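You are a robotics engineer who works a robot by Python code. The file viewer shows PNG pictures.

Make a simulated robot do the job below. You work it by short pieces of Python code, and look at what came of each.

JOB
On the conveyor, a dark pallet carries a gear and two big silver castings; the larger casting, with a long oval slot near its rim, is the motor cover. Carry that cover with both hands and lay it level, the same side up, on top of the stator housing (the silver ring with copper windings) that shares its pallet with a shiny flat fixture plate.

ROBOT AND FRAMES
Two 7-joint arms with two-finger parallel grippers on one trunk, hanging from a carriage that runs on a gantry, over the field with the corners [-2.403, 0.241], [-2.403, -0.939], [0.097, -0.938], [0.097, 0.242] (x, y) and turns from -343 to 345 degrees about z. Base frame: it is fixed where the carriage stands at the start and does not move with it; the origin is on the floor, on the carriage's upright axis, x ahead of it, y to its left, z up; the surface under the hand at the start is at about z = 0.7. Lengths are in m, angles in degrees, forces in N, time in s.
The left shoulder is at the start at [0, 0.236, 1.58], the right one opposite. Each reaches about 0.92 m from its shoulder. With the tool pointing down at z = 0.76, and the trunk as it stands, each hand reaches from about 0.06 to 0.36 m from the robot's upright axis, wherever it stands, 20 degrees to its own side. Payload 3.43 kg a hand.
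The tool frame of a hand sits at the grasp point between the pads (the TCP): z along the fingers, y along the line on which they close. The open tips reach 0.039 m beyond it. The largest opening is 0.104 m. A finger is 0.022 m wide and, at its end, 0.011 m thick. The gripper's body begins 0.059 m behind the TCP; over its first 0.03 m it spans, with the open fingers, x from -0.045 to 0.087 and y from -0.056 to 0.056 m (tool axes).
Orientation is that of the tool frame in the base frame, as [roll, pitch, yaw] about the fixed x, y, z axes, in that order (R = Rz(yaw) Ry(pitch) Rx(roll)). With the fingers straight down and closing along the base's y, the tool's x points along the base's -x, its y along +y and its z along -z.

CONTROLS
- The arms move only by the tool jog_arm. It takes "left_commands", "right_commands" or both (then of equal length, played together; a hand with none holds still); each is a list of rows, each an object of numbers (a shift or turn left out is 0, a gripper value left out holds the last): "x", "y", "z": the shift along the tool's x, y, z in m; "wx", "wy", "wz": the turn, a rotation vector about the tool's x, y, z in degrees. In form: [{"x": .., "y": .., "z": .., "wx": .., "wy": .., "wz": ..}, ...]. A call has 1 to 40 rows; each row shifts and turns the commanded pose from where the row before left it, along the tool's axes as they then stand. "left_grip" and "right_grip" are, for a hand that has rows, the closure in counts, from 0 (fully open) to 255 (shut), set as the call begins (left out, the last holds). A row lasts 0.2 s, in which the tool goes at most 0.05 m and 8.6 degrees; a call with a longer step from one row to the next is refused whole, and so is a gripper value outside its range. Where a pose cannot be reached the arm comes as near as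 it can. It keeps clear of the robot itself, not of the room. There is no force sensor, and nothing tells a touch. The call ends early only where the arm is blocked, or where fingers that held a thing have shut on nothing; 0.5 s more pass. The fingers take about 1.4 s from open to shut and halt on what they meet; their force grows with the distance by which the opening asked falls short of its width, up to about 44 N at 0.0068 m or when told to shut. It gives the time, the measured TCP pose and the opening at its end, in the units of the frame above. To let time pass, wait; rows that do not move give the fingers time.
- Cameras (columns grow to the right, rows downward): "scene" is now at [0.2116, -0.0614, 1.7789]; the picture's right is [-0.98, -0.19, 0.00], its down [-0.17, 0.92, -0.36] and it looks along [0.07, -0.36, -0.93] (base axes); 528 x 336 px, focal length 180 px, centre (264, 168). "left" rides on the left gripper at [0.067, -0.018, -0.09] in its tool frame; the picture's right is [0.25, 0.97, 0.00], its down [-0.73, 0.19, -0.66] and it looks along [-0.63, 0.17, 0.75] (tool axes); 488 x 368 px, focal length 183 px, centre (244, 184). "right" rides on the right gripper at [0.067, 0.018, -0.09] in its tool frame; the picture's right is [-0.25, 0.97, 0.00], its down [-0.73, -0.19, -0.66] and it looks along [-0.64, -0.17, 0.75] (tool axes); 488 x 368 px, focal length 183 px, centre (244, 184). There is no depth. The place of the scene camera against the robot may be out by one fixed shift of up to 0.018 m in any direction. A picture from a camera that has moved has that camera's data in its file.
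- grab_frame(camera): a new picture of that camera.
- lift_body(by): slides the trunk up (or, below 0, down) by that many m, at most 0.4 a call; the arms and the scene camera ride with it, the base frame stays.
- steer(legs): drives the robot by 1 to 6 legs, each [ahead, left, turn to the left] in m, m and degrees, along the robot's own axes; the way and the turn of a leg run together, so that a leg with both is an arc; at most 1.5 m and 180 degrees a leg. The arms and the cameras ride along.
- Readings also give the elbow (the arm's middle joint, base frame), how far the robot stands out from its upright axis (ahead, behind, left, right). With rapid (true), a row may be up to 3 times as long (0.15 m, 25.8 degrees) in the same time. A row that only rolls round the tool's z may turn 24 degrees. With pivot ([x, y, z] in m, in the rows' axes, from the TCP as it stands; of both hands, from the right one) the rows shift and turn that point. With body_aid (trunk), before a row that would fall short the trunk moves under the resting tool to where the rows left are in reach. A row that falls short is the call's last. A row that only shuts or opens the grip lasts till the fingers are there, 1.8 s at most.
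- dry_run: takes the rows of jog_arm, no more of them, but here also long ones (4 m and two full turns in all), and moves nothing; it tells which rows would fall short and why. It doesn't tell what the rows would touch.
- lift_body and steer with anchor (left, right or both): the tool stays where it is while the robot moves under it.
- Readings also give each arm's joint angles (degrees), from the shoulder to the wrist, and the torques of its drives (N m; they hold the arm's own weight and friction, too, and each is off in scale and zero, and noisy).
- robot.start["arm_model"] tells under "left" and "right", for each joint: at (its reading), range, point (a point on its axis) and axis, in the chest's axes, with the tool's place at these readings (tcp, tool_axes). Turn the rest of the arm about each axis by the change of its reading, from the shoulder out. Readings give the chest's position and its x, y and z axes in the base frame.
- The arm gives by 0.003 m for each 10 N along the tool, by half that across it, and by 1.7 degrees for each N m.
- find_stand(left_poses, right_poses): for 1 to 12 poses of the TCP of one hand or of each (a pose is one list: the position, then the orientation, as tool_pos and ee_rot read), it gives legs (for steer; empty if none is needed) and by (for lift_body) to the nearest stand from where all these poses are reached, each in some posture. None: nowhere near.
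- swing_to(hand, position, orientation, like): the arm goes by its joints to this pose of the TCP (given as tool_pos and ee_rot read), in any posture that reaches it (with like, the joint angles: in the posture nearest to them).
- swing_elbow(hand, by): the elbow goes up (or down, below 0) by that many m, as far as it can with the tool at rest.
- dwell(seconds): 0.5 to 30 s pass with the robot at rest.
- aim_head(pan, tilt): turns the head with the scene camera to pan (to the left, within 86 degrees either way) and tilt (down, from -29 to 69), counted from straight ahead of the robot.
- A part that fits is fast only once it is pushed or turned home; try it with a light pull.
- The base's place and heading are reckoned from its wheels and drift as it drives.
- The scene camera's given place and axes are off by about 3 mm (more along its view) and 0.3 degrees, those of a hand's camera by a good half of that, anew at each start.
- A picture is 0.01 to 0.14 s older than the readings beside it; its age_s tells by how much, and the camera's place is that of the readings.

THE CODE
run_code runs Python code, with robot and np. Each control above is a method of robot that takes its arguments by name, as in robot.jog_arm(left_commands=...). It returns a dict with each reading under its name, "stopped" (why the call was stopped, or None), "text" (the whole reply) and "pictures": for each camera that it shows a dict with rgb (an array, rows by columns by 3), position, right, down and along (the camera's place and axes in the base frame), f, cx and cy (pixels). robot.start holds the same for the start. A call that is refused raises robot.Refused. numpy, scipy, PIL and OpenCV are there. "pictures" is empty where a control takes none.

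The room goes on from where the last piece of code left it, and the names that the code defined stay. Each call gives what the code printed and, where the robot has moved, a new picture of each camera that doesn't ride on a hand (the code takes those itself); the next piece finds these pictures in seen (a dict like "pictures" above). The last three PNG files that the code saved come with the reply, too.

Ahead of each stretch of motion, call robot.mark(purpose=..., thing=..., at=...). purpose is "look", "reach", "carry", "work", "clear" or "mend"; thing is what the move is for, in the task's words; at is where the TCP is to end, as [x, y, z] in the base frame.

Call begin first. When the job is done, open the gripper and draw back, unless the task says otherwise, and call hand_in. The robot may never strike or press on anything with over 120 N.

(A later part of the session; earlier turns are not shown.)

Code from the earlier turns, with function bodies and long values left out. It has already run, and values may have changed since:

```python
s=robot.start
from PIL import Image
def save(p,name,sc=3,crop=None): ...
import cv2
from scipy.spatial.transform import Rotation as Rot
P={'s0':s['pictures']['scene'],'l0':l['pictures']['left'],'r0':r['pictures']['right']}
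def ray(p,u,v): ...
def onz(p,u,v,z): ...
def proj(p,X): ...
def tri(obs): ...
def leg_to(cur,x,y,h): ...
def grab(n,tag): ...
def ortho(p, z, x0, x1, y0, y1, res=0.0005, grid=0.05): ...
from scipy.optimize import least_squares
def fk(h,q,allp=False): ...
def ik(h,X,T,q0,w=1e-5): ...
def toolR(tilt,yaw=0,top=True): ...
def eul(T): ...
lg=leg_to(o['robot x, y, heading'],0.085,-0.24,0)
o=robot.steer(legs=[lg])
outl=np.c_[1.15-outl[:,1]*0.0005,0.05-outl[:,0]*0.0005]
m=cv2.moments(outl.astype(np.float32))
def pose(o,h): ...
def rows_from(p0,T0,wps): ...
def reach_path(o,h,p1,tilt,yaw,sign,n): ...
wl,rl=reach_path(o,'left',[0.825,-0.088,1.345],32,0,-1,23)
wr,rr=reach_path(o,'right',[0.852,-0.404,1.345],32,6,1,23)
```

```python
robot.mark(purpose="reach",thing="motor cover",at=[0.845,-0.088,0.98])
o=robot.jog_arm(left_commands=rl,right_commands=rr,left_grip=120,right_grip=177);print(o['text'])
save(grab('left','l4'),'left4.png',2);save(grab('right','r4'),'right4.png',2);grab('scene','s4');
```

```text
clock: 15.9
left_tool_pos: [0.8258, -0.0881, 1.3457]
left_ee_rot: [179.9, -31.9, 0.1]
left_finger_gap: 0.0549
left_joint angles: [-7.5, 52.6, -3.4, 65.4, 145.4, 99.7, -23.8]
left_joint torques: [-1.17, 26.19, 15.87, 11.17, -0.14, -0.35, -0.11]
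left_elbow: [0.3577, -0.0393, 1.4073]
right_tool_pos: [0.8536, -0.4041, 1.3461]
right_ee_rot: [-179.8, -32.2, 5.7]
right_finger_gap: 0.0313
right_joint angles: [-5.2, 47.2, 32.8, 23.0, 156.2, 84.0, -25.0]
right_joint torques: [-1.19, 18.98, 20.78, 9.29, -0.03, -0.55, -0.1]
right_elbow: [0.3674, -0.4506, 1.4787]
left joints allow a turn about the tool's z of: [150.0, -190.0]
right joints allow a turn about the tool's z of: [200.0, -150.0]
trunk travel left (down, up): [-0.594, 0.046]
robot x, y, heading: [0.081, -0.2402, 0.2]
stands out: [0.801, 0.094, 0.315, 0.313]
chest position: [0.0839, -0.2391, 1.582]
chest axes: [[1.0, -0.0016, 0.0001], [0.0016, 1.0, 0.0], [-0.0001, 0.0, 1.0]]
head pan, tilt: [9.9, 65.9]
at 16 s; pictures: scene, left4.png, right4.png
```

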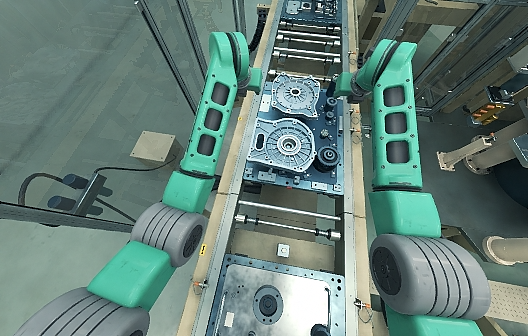

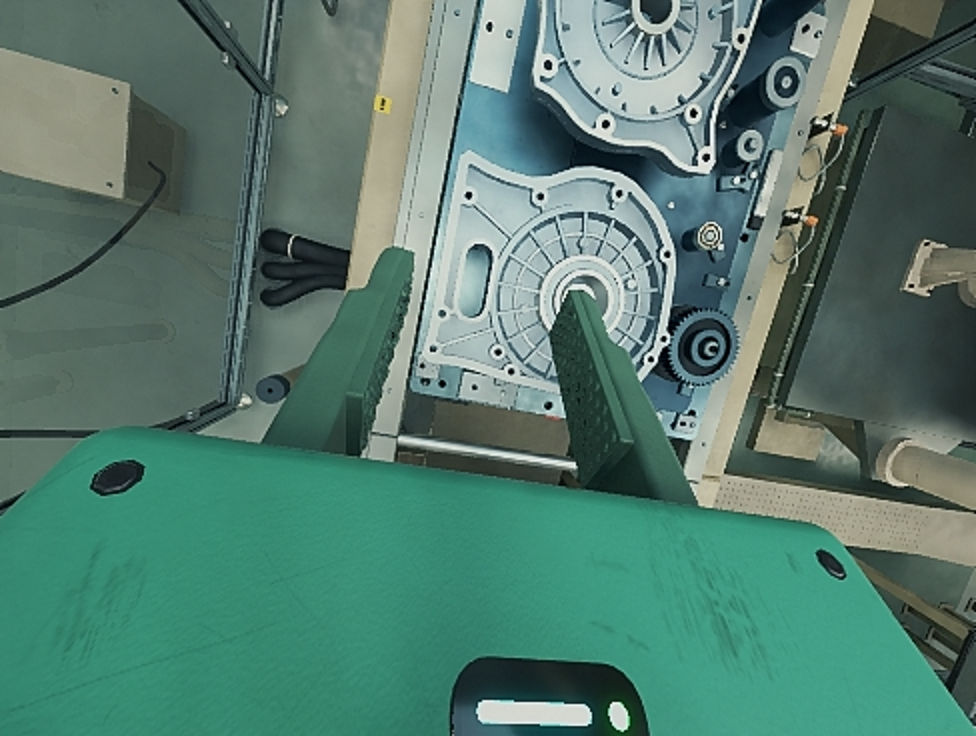

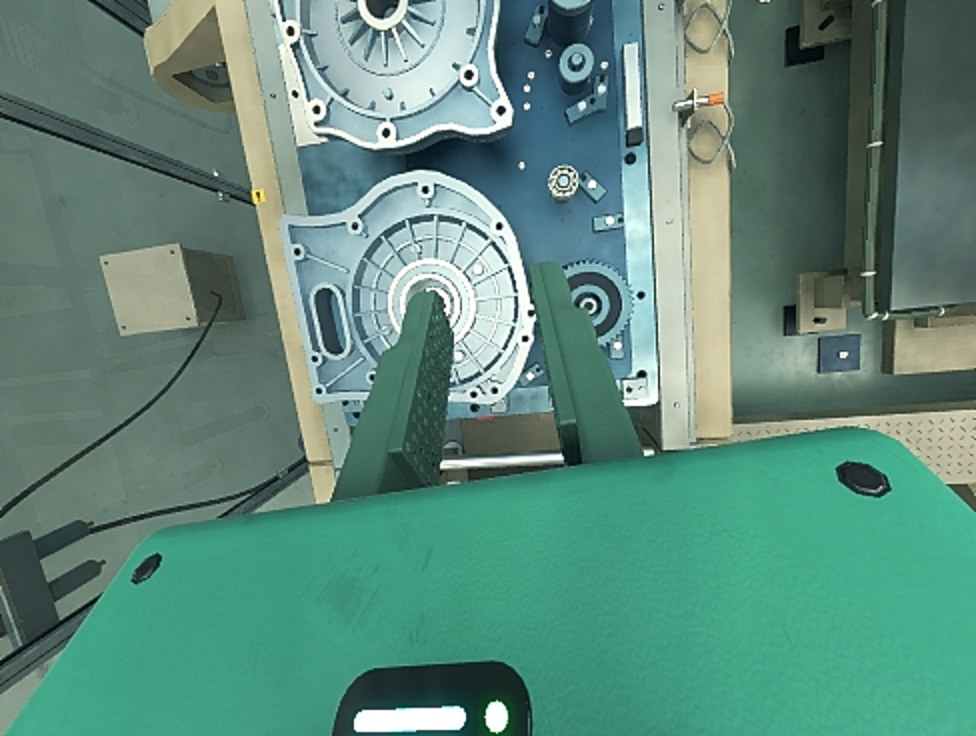

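```python
o4=o
o=robot.lift_body(by=-0.305);print(o['text'])
save(grab('left','l5'),'left5.png',3);save(grab('right','r5'),'right5.png',3);save(grab('scene','s5'),'scene5.png',3)
```

```text
clock: 20.1
left_tool_pos: [0.8253, -0.088, 1.0431]
left_ee_rot: [179.7, -32.0, 0.1]
left_finger_gap: 0.0549
left_joint angles: [-7.5, 55.2, -8.9, 68.7, 145.2, 100.2, -23.9]
left_joint torques: [-1.32, 25.62, 15.18, 11.33, -0.01, -0.53, -0.1]
left_elbow: [0.3574, -0.0442, 1.0975]
right_tool_pos: [0.8535, -0.4042, 1.0432]
right_ee_rot: [-179.9, -32.1, 5.8]
right_finger_gap: 0.0313
right_joint angles: [-5.2, 47.1, 34.6, 20.8, 156.4, 83.5, -24.8]
right_joint torques: [-0.62, 18.75, 20.38, 9.81, 0.16, -0.84, 0.05]
right_elbow: [0.3649, -0.4493, 1.1789]
trunk travel left (down, up): [-0.289, 0.351]
robot x, y, heading: [0.0811, -0.2402, 0.2]
stands out: [0.801, 0.094, 0.315, 0.313]
chest position: [0.0838, -0.2397, 1.2752]
chest axes: [[1.0, -0.0016, 0.0001], [0.0016, 1.0, 0.0], [-0.0001, 0.0, 1.0]]
head pan, tilt: [9.9, 65.9]
at 20 s; pictures: scene, left5.png, right5.png, scene5.png
```

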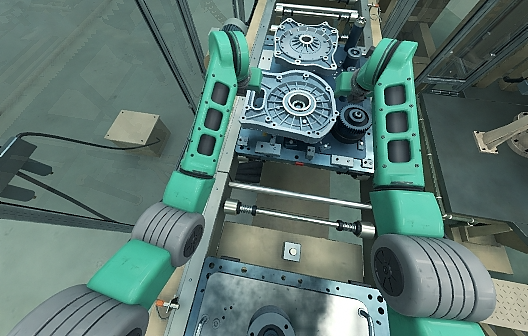

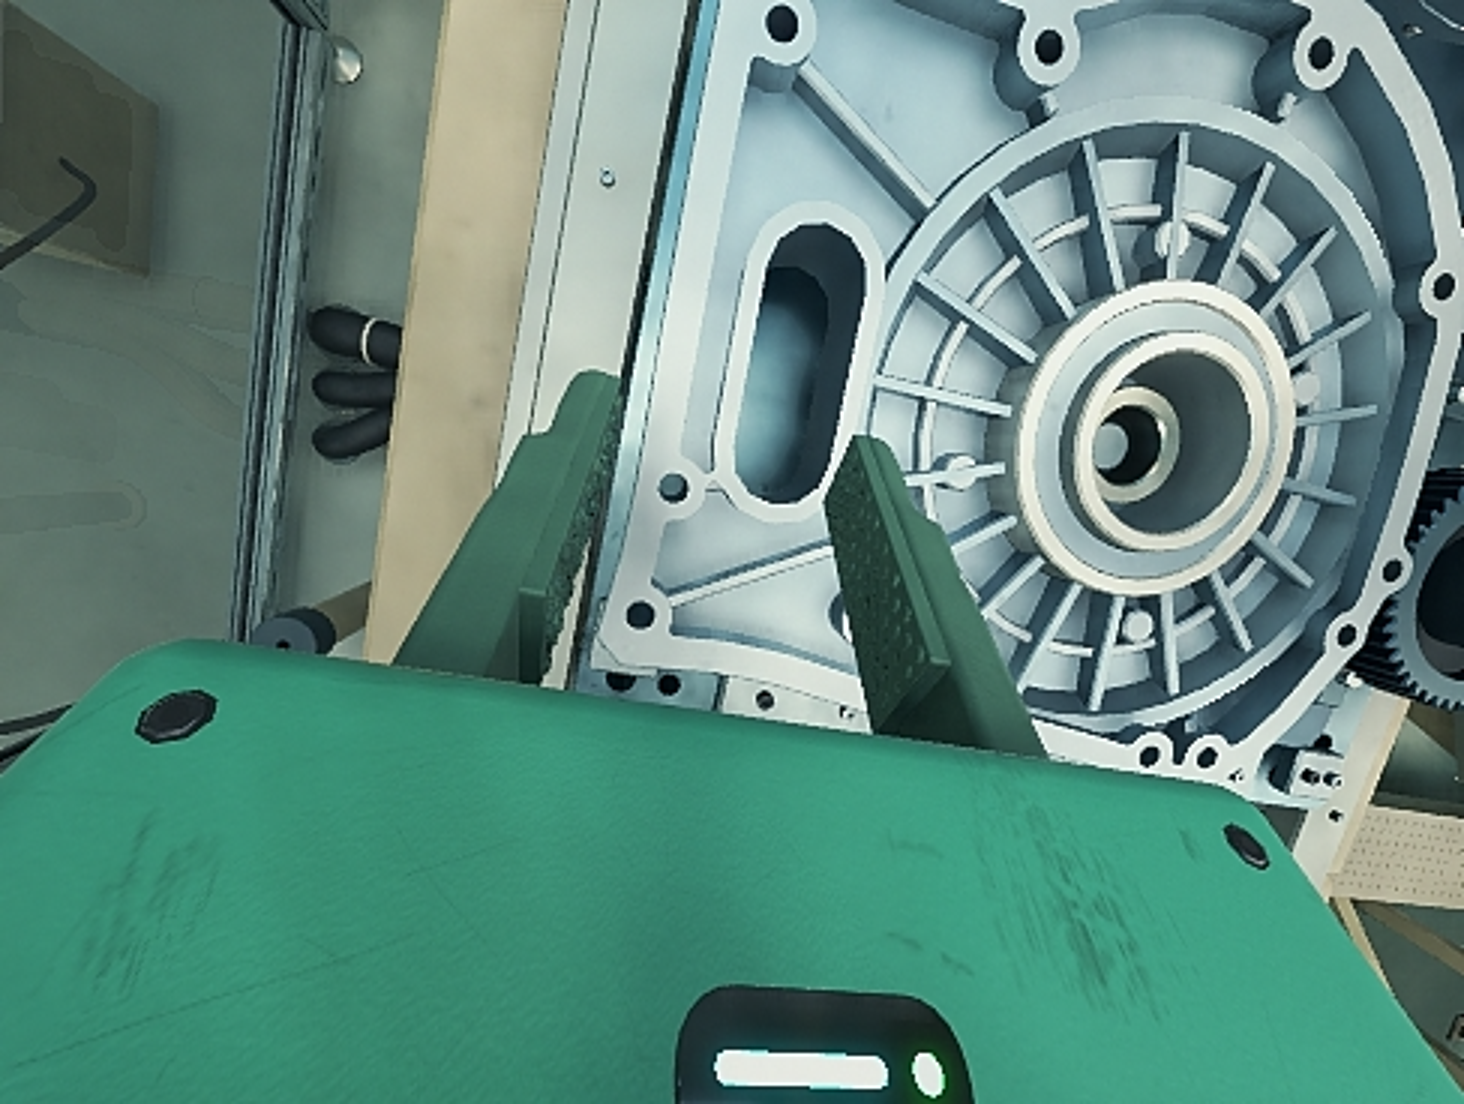

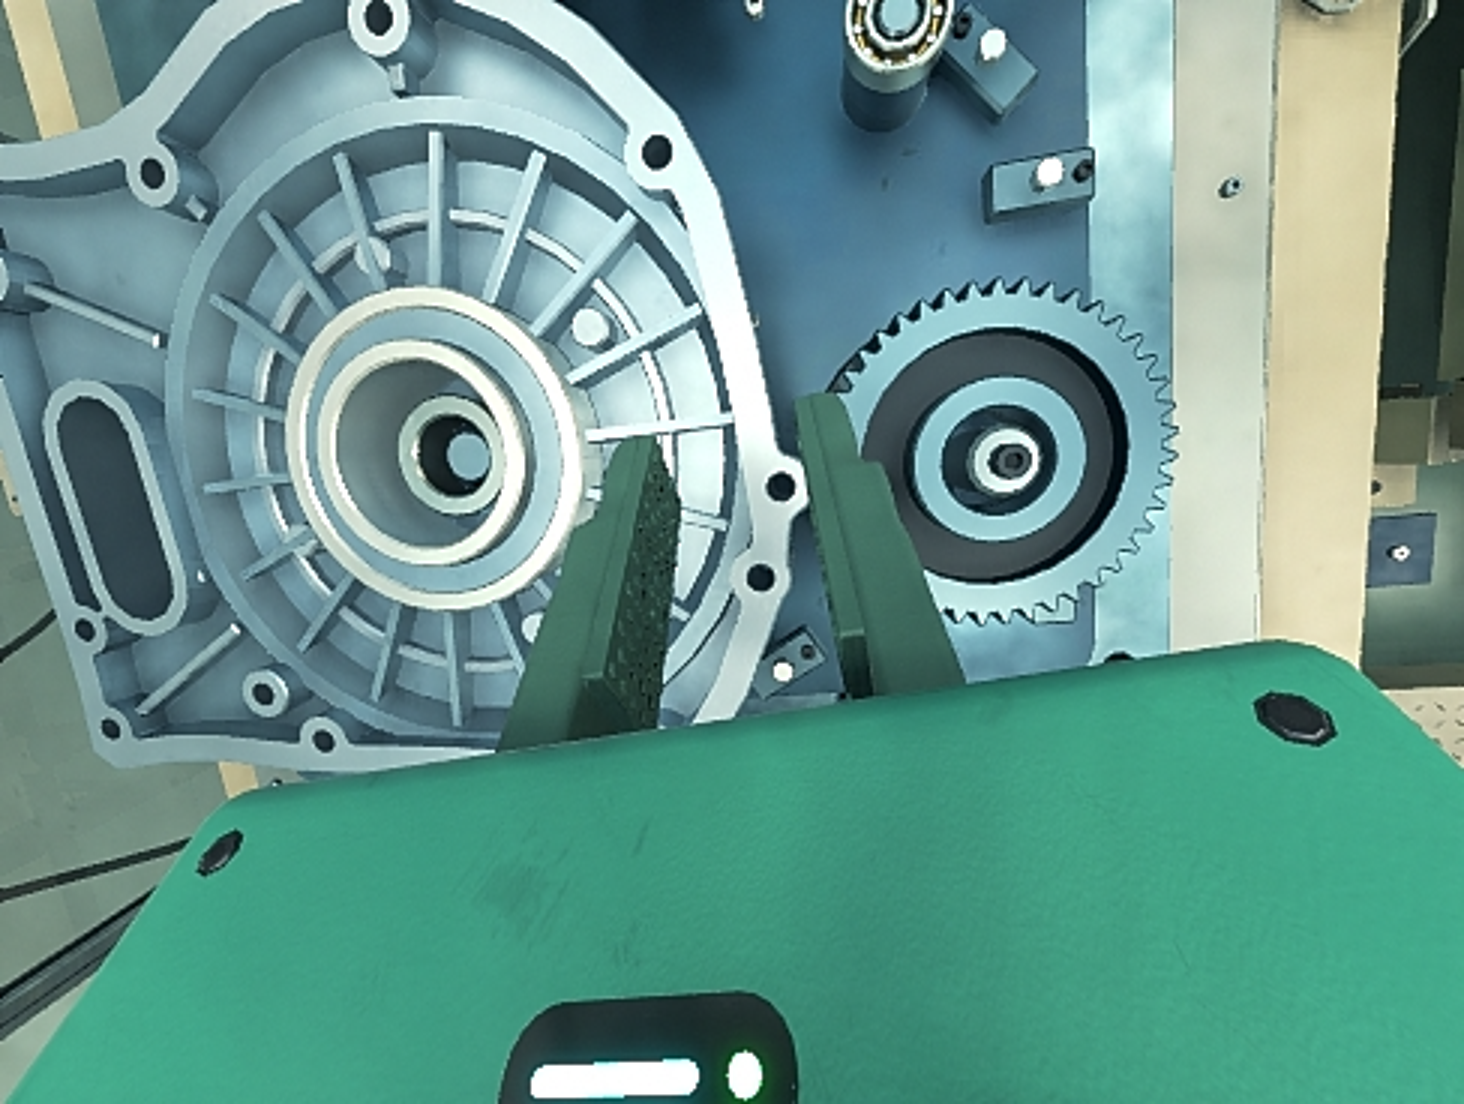

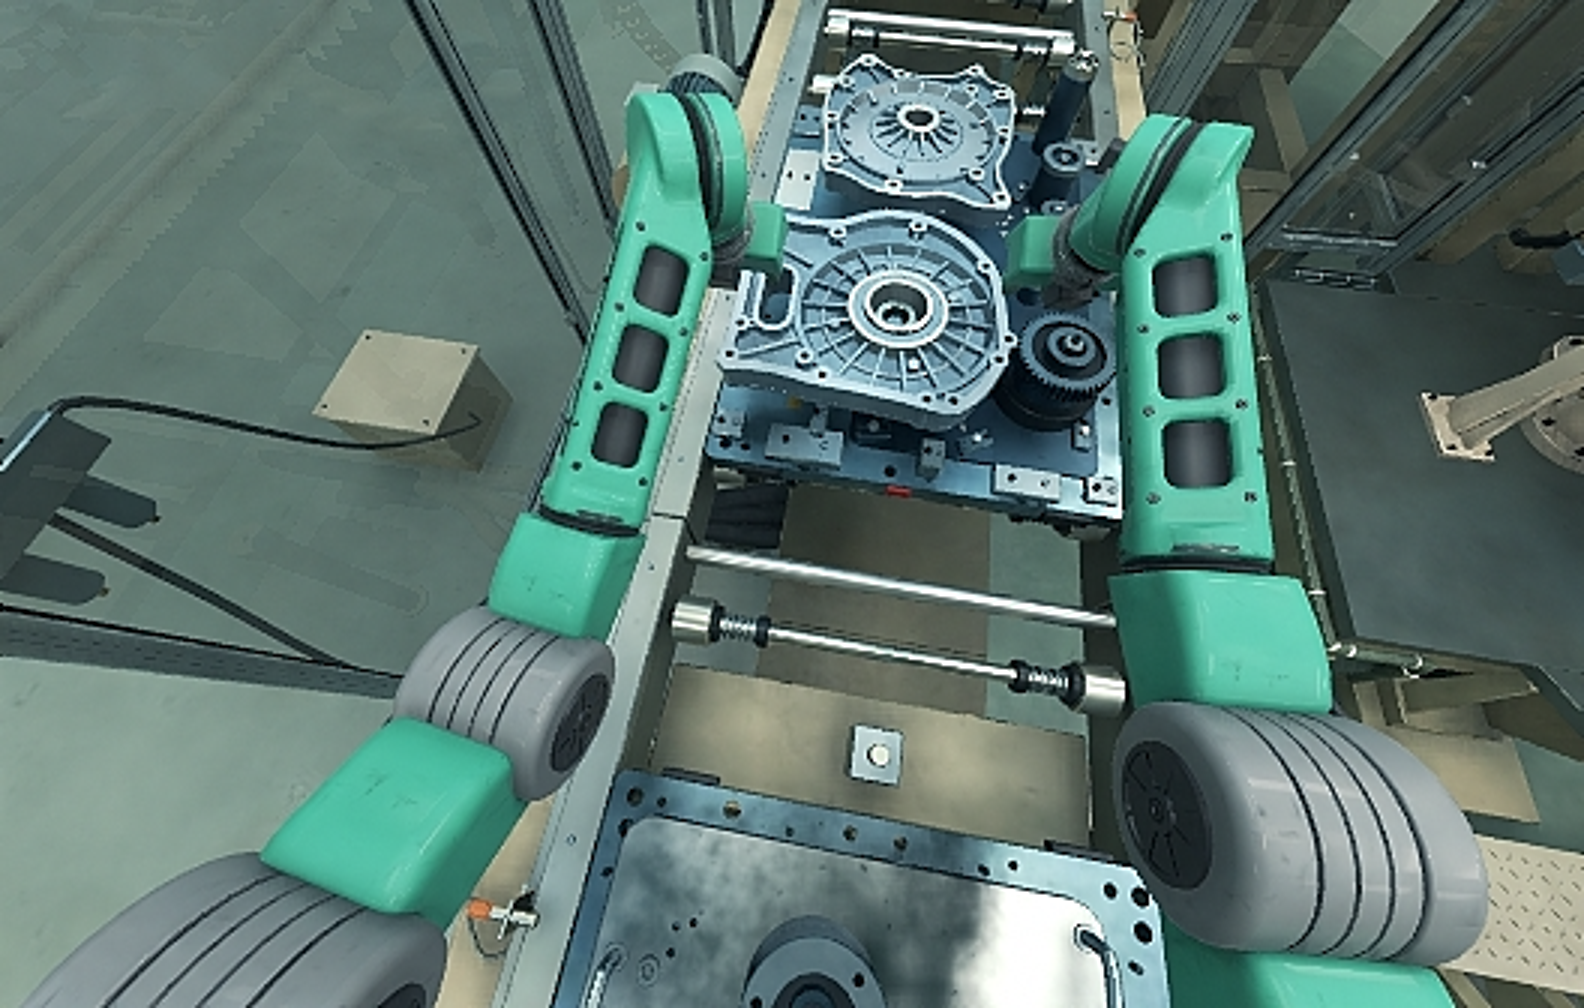

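```python
o5=o
F={'h_slotnear':((674,487),(86,629)),'h_corner':((640,614),(111,729)),'h_far1':((1049,46),(152,174)),'h_far2':((1320,51),(378,15)),'h_r1':((1443,286),(657,152)),'h_ear':((1392,570),(781,486)),'h_r2':((1347,634),(760,577)),
'pin':((1110,444),(466,457)),'ribfar':((1184,133),(435,132)),'rib2':((1270,164),(538,152)),'rib3':((1332,229),(633,216)),'rib4':((1368,315),(699,309)),'rib5':((1375,410),(731,420)),'ribL':((876,383),(194,394)),'boss':((1305,386),(590,326)),'strut':((928,208),(160,341)),'slotfar':((815,224),(82,396)),'hubc':((1170,440),(420,451))}
CF={}
for k,(a,b) in F.items():
    X,e=tri([(P['l5'],a[0]/3,a[1]/3),(P['r5'],b[0]/3,b[1]/3)]);print(k,X,e);CF[k]=X
print('gear top',tri([(P['r5'],1012/3,460/3),(P['l4'],711/2,348/2)]))
zr=np.mean([CF[k][2] for k in CF if k.startswith('h_')]);print(zr)
Image.fromarray(ortho(P['l5'],zr,0.76,0.98,-0.22,-0.02,0.0002,0.02)).save('o1.png')
Image.fromarray(ortho(P['r5'],zr,0.78,1.0,-0.52,-0.3,0.0002,0.02)).save('o2.png')
Image.fromarray(ortho(P['l5'],zr,0.78,1.0,-0.52,-0.3,0.0002,0.02)).save('o3.png')
```

```text
h_slotnear [ 0.8247 -0.0796  0.9496] [array([-0.1,  1.2]), array([-0.3, -0.9])]
h_corner [ 0.7745 -0.0767  0.9496] [array([-0.2,  1.4]), array([-0. , -1.1])]
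h_far1 [ 1.0044 -0.1772  0.9496] [array([-0.7,  1.7]), array([-1.1, -1.3])]
h_far2 [ 1.0377 -0.2851  0.9485] [array([-1.2,  1.5]), array([-0.9, -1.7])]
h_r1 [ 0.976  -0.3798  0.9486] [array([-1.3,  1.4]), array([-0.5, -2. ])]
h_ear [ 0.8566 -0.4112  0.9496] [array([-0.3,  1.3]), array([-0.3, -1.6])]
h_r2 [ 0.8233 -0.3998  0.9501] [array([-0.1,  1.4]), array([-0.3, -1.6])]
pin [ 0.8838 -0.2712  0.9241] [array([-0.6,  1.6]), array([-0.6, -1.6])]
ribfar [ 1.0255 -0.2734  0.9071] [array([-1.6,  2.7]), array([-1.4, -2.8])]
rib2 [ 1.0163 -0.3171  0.9086] [array([-5.6,  8.7]), array([-4.1, -9.4])]
rib3 [ 0.9892 -0.3547  0.9131] [array([-8.4, 13.5]), array([ -5.7, -15. ])]
rib4 [ 0.9493 -0.3791  0.9237] [array([-8.4, 16.1]), array([ -6.5, -18.2])]
rib5 [ 0.9044 -0.3887  0.937 ] [array([-5.6, 17. ]), array([ -6.7, -19.4])]
ribL [ 0.904  -0.1543  0.9317] [array([  5.8, -16.2]), array([ 6.8, 14.6])]
boss [ 0.9259 -0.343   0.939 ] [array([-0.9,  1.5]), array([-0.6, -1.8])]
strut [ 0.9462 -0.1514  0.942 ] [array([-0.4,  1.2]), array([-0.7, -0.9])]
slotfar [ 0.9276 -0.11    0.9463] [array([-0.2,  0.8]), array([-0.5, -0.6])]
hubc [ 0.8855 -0.2715  0.9534] [array([-0.5,  1.3]), array([-0.5, -1.3])]
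gear top (array([ 0.8572, -0.4896,  0.9553]), [array([-0.5, -1.7]), array([-0. ,  0.6])])
0.9493714285714285
at 20 s; pictures: o1.png, o2.png, o3.png
```

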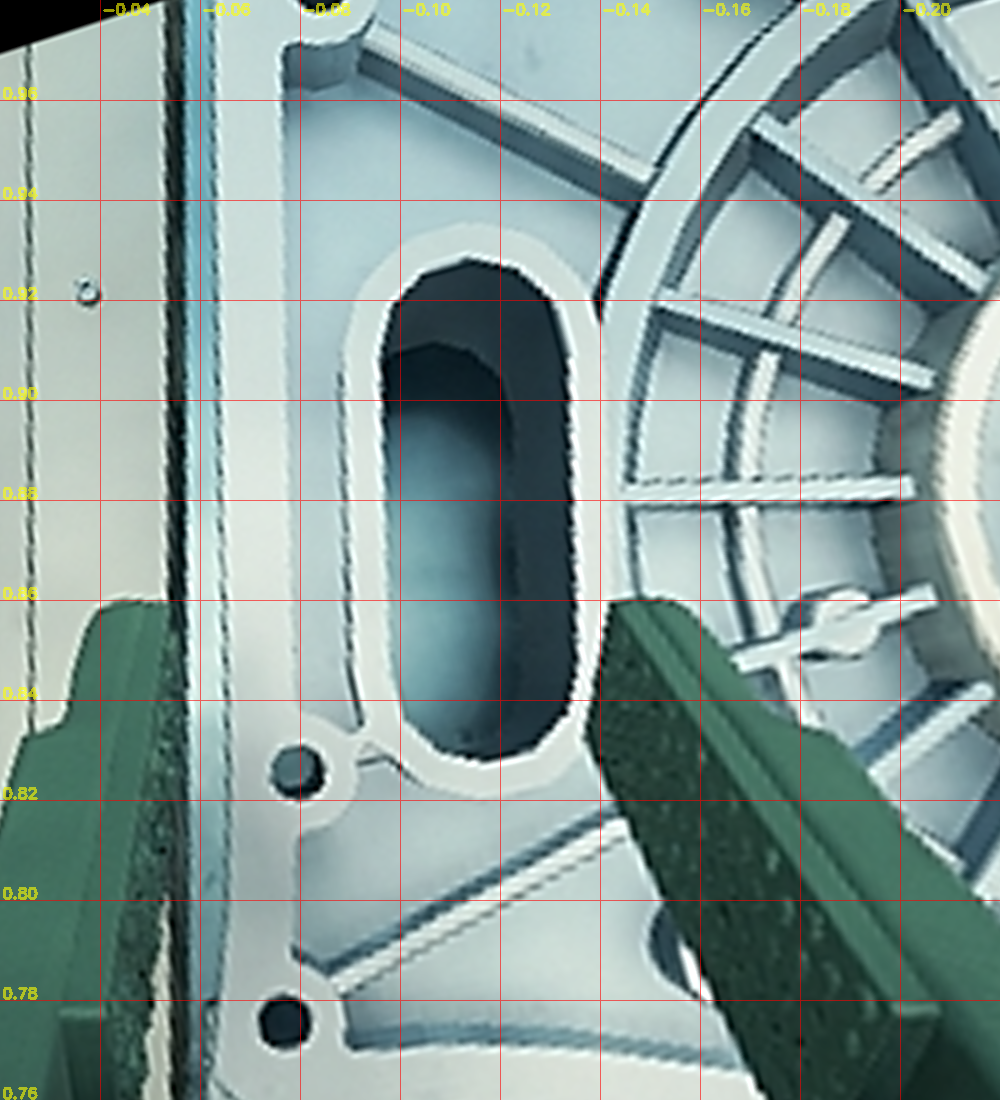

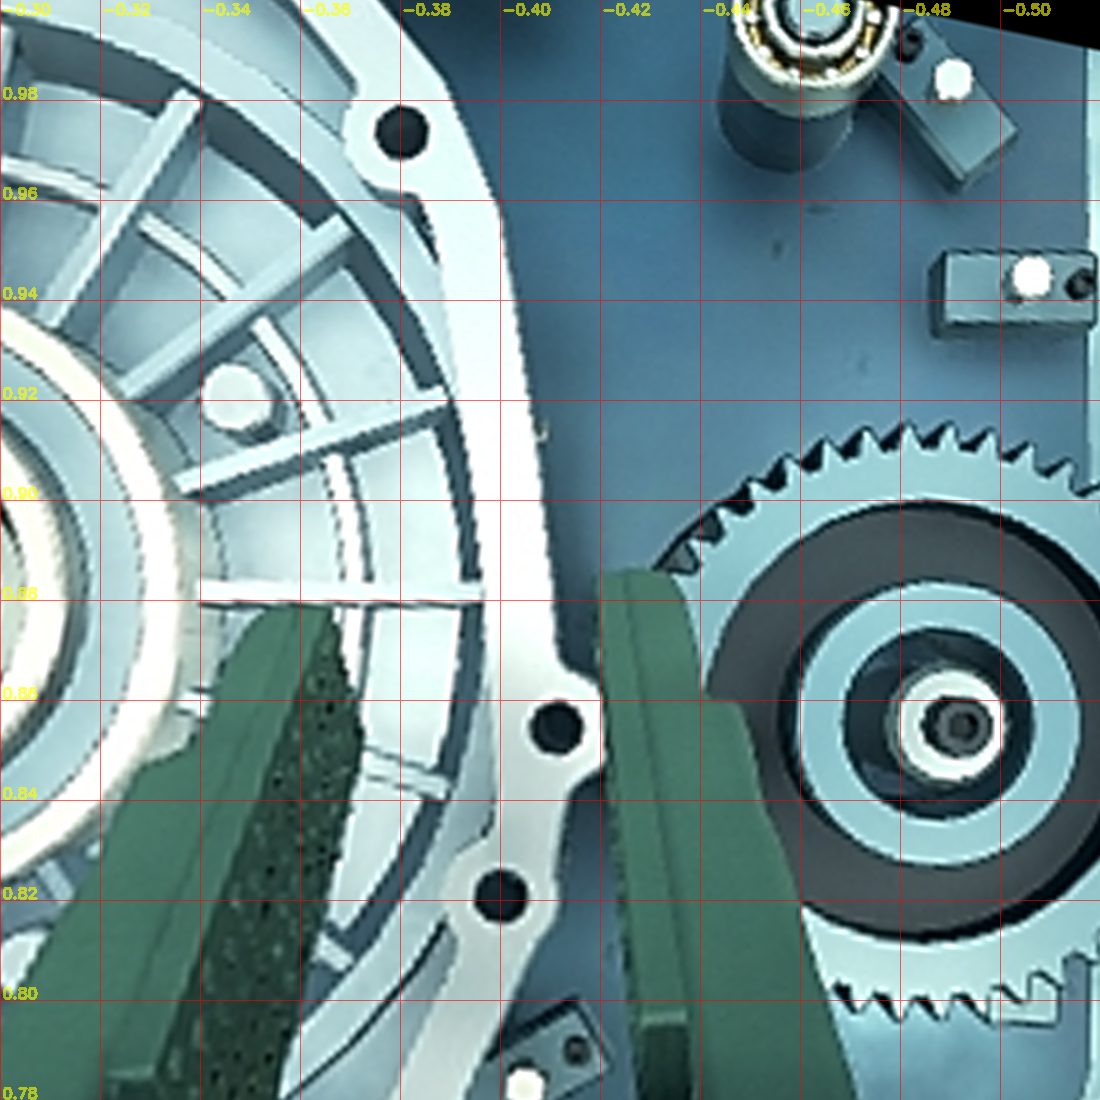

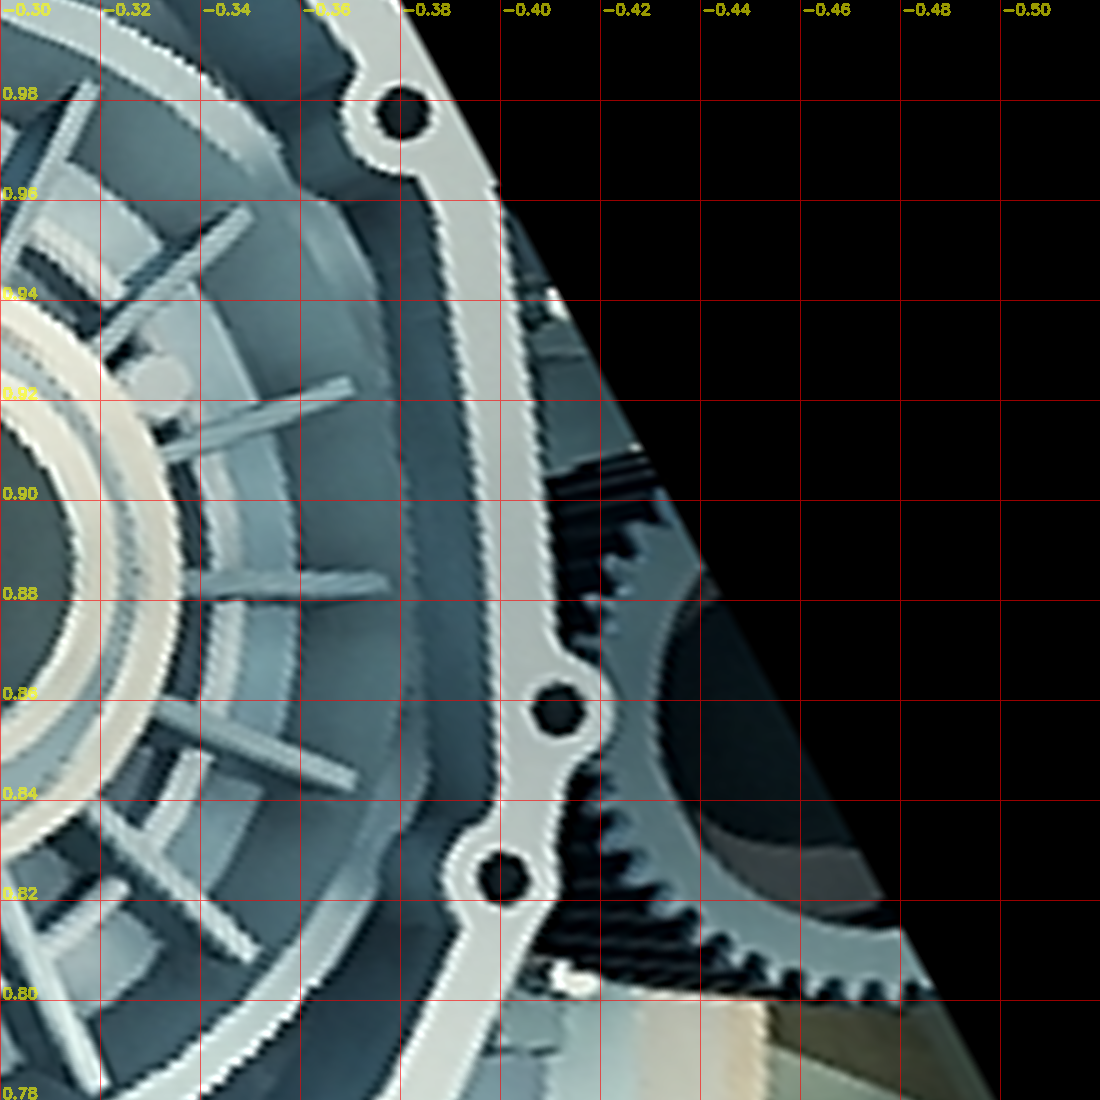

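```python
for h,tag in(('left','l5'),('right','r5')):
    p,T=pose(o,h);g=o[h+'_finger_gap']
    print(h,[(proj(P[tag],p+T@[sx*0.011,sy*g/2,0.039])*3).round(0) for sy in(1,-1) for sx in(1,-1)])
def line(o,h,p1,T1,ts):
    p0,T0=pose(o,h);rv=Rot.from_matrix(T1@T0.T).as_rotvec()
    return rows_from(p0,T0,[(p0+(np.array(p1)-p0)*t,Rot.from_rotvec(rv*min(1,t/0.6)).as_matrix()@T0) for t in ts])
TL=toolR(33,1.2);TR=toolR(35,6)
GL=np.array([0.891,-0.0803,0.926])-0.039*TL[:,2];GR=np.array([0.903,-0.4018,0.9385])-0.039*TR[:,2]
print(GL,GR)
ts=[0.2,0.45,0.65,0.8,0.9,0.96,1]
rl=line(o,'left',GL,TL,ts);rr=line(o,'right',GR,TR,ts)
print(robot.dry_run(left_commands=rl,right_commands=rr)['text'])
```

```text
left [array([845., 418.]), array([815., 488.]), array([630., 365.]), array([619., 444.])]
right [array([777., 374.]), array([794., 451.]), array([655., 404.]), array([682., 476.])]
[ 0.8698 -0.0807  0.9587] [ 0.8808 -0.4041  0.9704]
every row is in reach
at 20 s; pictures: scene
```

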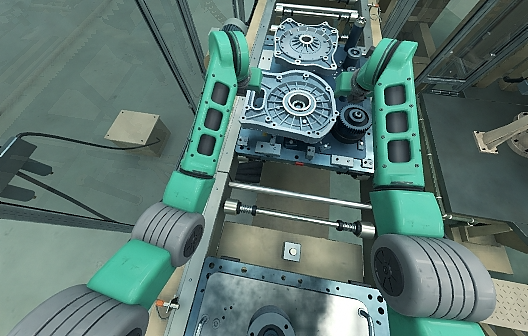

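```python
def fit_tip(o,h,tag,pts):
    p,T=pose(o,h)
    def f(v): return np.concatenate([proj(P[tag],p+T@[sx*v[3],v[2]+sy*v[0]/2,v[1]])-np.array(uv) for sx,sy,uv in pts])
    r_=least_squares(f,[0.05,0.039,0,0.011]);print(h,tag,o[h+'_finger_gap'],'gap,z,yoff,halfw',r_.x,r_.fun.round(1))
fit_tip(s,'left','l0',[(1,1,(315,146)),(1,-1,(174,112.5)),(-1,1,(300.5,167)),(-1,-1,(174,140))])
fit_tip(s,'right','r0',[(1,1,(314.5,112.5)),(1,-1,(174.5,147)),(-1,1,(314.5,140)),(-1,-1,(188,167))])
fit_tip(o,'left','l5',[(1,1,(855/3,435/3)),(1,-1,(620/3,375/3)),(-1,1,(826/3,500/3))])
fit_tip(o,'right','r5',[(1,1,(796/3,396/3)),(1,-1,(652/3,436/3)),(-1,-1,(678/3,500/3))])
save(P['r4'],'a.png',9,crop=(170,120,320,250));save(P['l4'],'b.png',8,crop=(160,110,340,250))
```

```text
left l0 0.1041 gap,z,yoff,halfw [0.1085 0.0402 0.0007 0.0111] [-1.1  0.4  0.3 -0.8  0.9  1.1 -0.  -0.5]
right r0 0.104 gap,z,yoff,halfw [ 0.1066  0.038  -0.0021  0.0107] [-0.2 -0.2  0.7 -0.2  0.  -0.5 -0.6  1. ]
left l5 0.0549 gap,z,yoff,halfw [0.0585 0.0331 0.0003 0.0103] [ 0.2 -0.3 -0.1  0.3 -0.2 -0.1]
right r5 0.0313 gap,z,yoff,halfw [0.0346 0.026  0.0017 0.0099] [ 0.2  0.9 -0.2 -0.9 -0.   0. ]
at 20 s; pictures: a.png, b.png
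```

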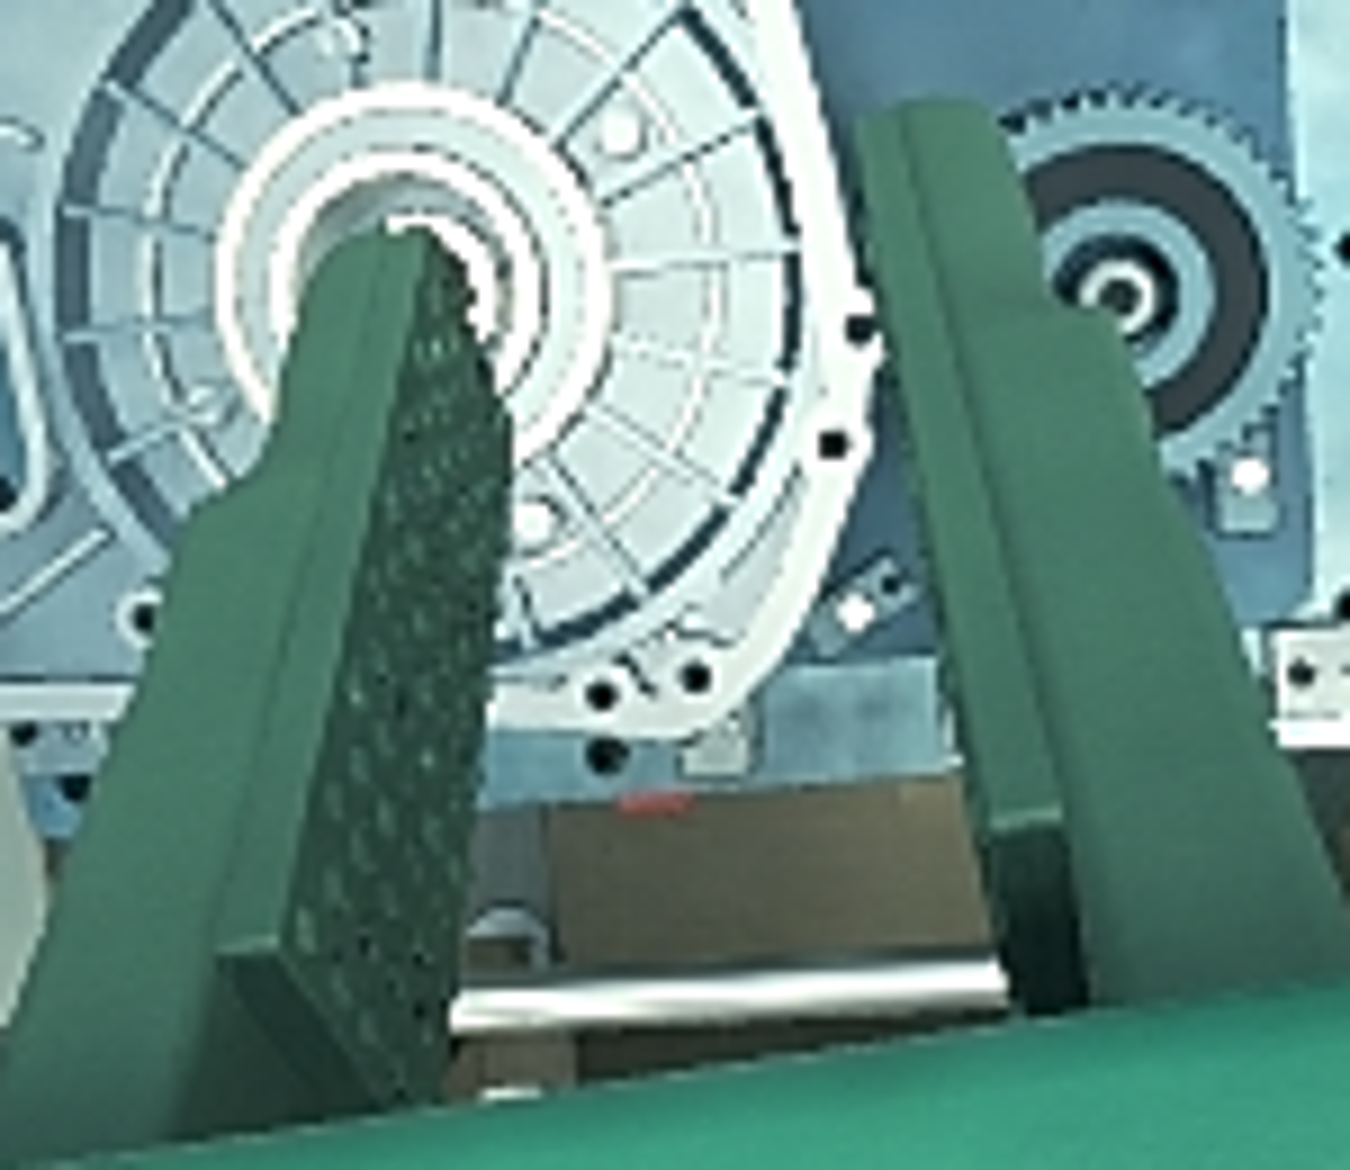

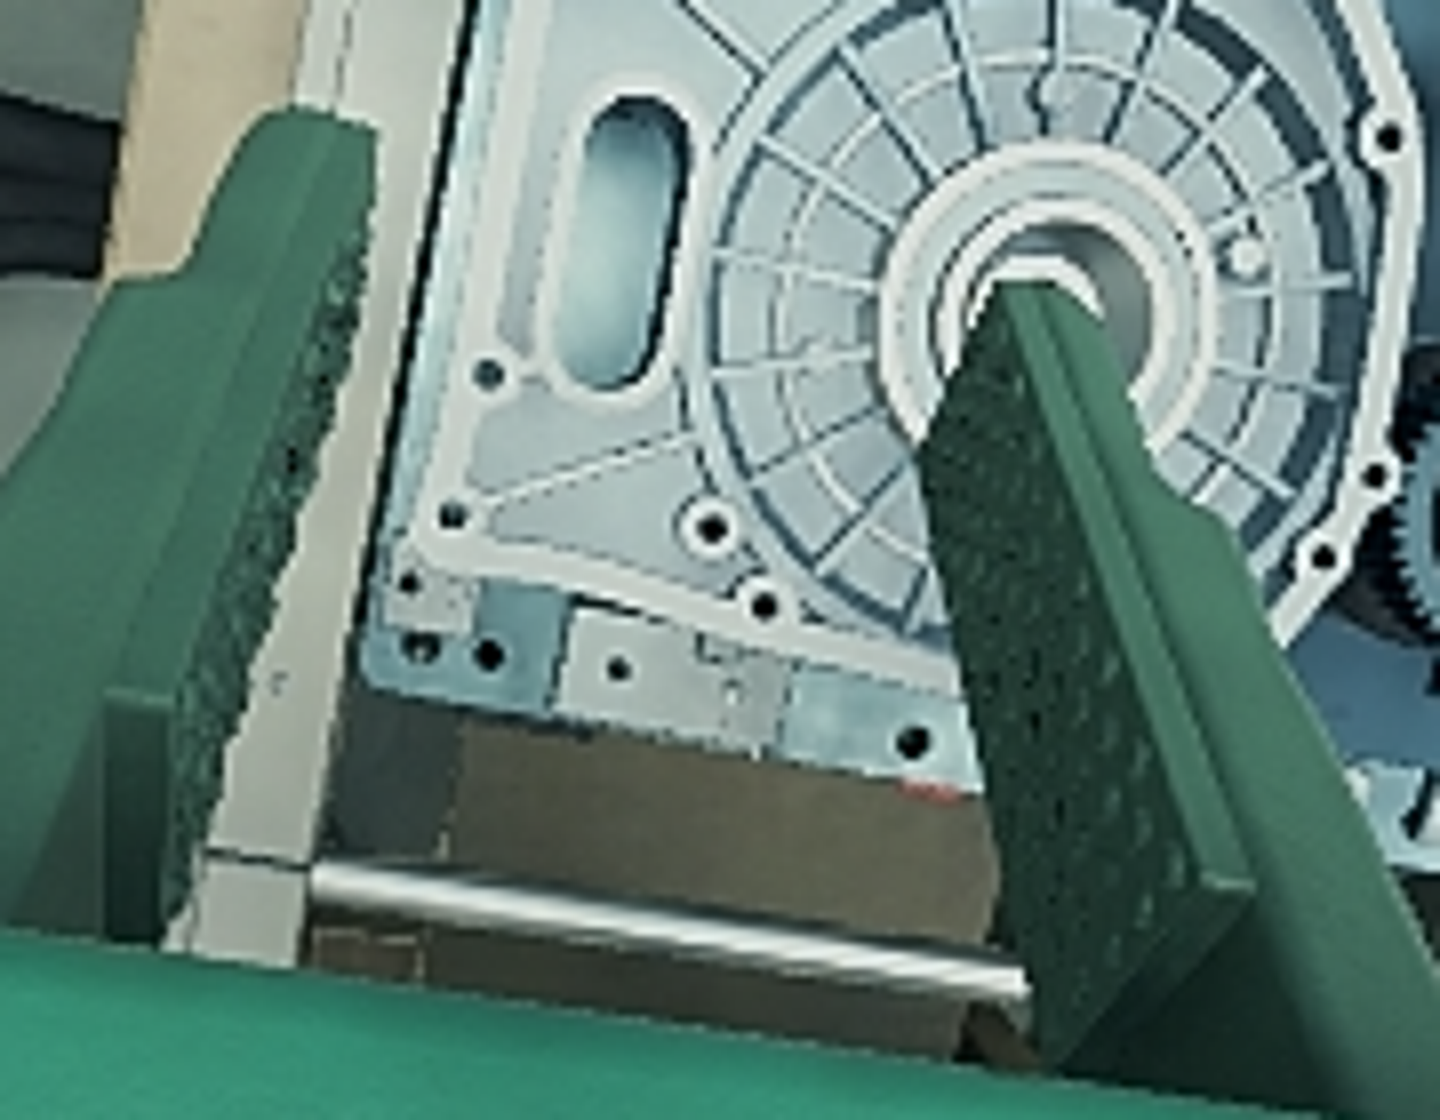

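```python
def tool_pt(o,h,tag,u,v,x=0.0105):
    p,T=pose(o,h);c,d=ray(P[tag],u,v);c=T.T@(c-p);d=T.T@d
    return c+d*(x-c[0])/d[0]
for oo,h,tag,pts in [(s,'right','r0',[(140,216),(362.5,174),(174.5,147),(314.5,112.5)]),(o4,'right','r4',[(170+275/9,120+950/9),(170+990/9,120+825/9),(170+427/9,120+227/9),(170+855/9,120+108/9)]),(s,'left','l0',[(126,171.5),(348.5,214),(174,112.5),(315,146)]),(o4,'left','l4',[(160+168/8,110+703/8),(160+1205/8,110+885/8),(160+378/8,110+122/8),(160+997/8,110+282/8)])]:
    print(tag,[tool_pt(oo,h,tag,*uv)[1:] for uv in pts])
```

```text
r0 [array([-0.0533, -0.0315]), array([ 0.0508, -0.031 ]), array([-0.0562,  0.0384]), array([0.0513, 0.038 ])]
r4 [array([-0.0171, -0.0432]), array([ 0.0168, -0.0427]), array([-0.0175,  0.0258]), array([0.017 , 0.0287])]
l0 [array([-0.054 , -0.0288]), array([ 0.0527, -0.0293]), array([-0.0537,  0.0399]), array([0.0571, 0.0428])]
l4 [array([-0.0278, -0.0393]), array([ 0.0293, -0.0396]), array([-0.0278,  0.0308]), array([0.0292, 0.0288])]
at 20 s; pictures: none, as the robot has not moved
```

```python
TL=toolR(34,1.2);TR=toolR(37,6)
GL=np.array([0.891,-0.0803,0.926])-0.0275*TL[:,2];GR=np.array([0.902,-0.4015,0.938])-0.0275*TR[:,2]
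print(GL,GR)
rl=line(o,'left',GL,TL,ts);rr=line(o,'right',GR,TR,ts)
d=robot.dry_run(left_commands=rl,right_commands=rr)['text'];print(d)
if 'every row' in d:
    robot.mark(purpose="reach",thing="motor cover",at=GL.tolist())
    o=robot.jog_arm(left_commands=rl,right_commands=rr,right_grip=186);print(o['text'])
    save(grab('left','l6'),'left6.png',3);save(grab('right','r6'),'right6.png',3);save(grab('scene','s6'),'scene6.png',6,crop=(200,20,430,180))
```

```text
[ 0.8756 -0.0806  0.9488] [ 0.8855 -0.4032  0.96  ]
every row is in reach
clock: 21.9
left_tool_pos: [0.8758, -0.0811, 0.9454]
left_ee_rot: [-179.7, -34.1, 0.9]
left_finger_gap: 0.0549
left_joint angles: [-6.7, 66.2, -15.0, 42.4, 155.1, 70.4, -10.2]
left_joint torques: [-1.32, 27.49, 16.52, 12.22, -0.1, -0.41, -0.17]
left_elbow: [0.3811, -0.0377, 1.1366]
right_tool_pos: [0.8872, -0.4028, 0.9649]
right_ee_rot: [-179.9, -37.3, 5.8]
right_finger_gap: 0.0285
right_joint angles: [-5.1, 56.0, 16.3, 17.9, 164.2, 62.0, -17.9]
right_joint torques: [-0.97, 15.88, 16.08, 6.8, 0.02, -0.37, -0.07]
right_elbow: [0.3822, -0.4527, 1.1708]
left joints allow a turn about the tool's z of: [160.0, -180.0]
right joints allow a turn about the tool's z of: [190.0, -150.0]
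trunk travel left (down, up): [-0.289, 0.351]
robot x, y, heading: [0.081, -0.2402, 0.2]
stands out: [0.829, 0.094, 0.314, 0.313]
chest position: [0.0839, -0.2398, 1.2753]
chest axes: [[1.0, -0.0016, 0.0003], [0.0016, 1.0, -0.0002], [-0.0003, 0.0002, 1.0]]
head pan, tilt: [9.9, 65.9]
at 22 s; pictures: scene, left6.png, right6.png, scene6.png
```

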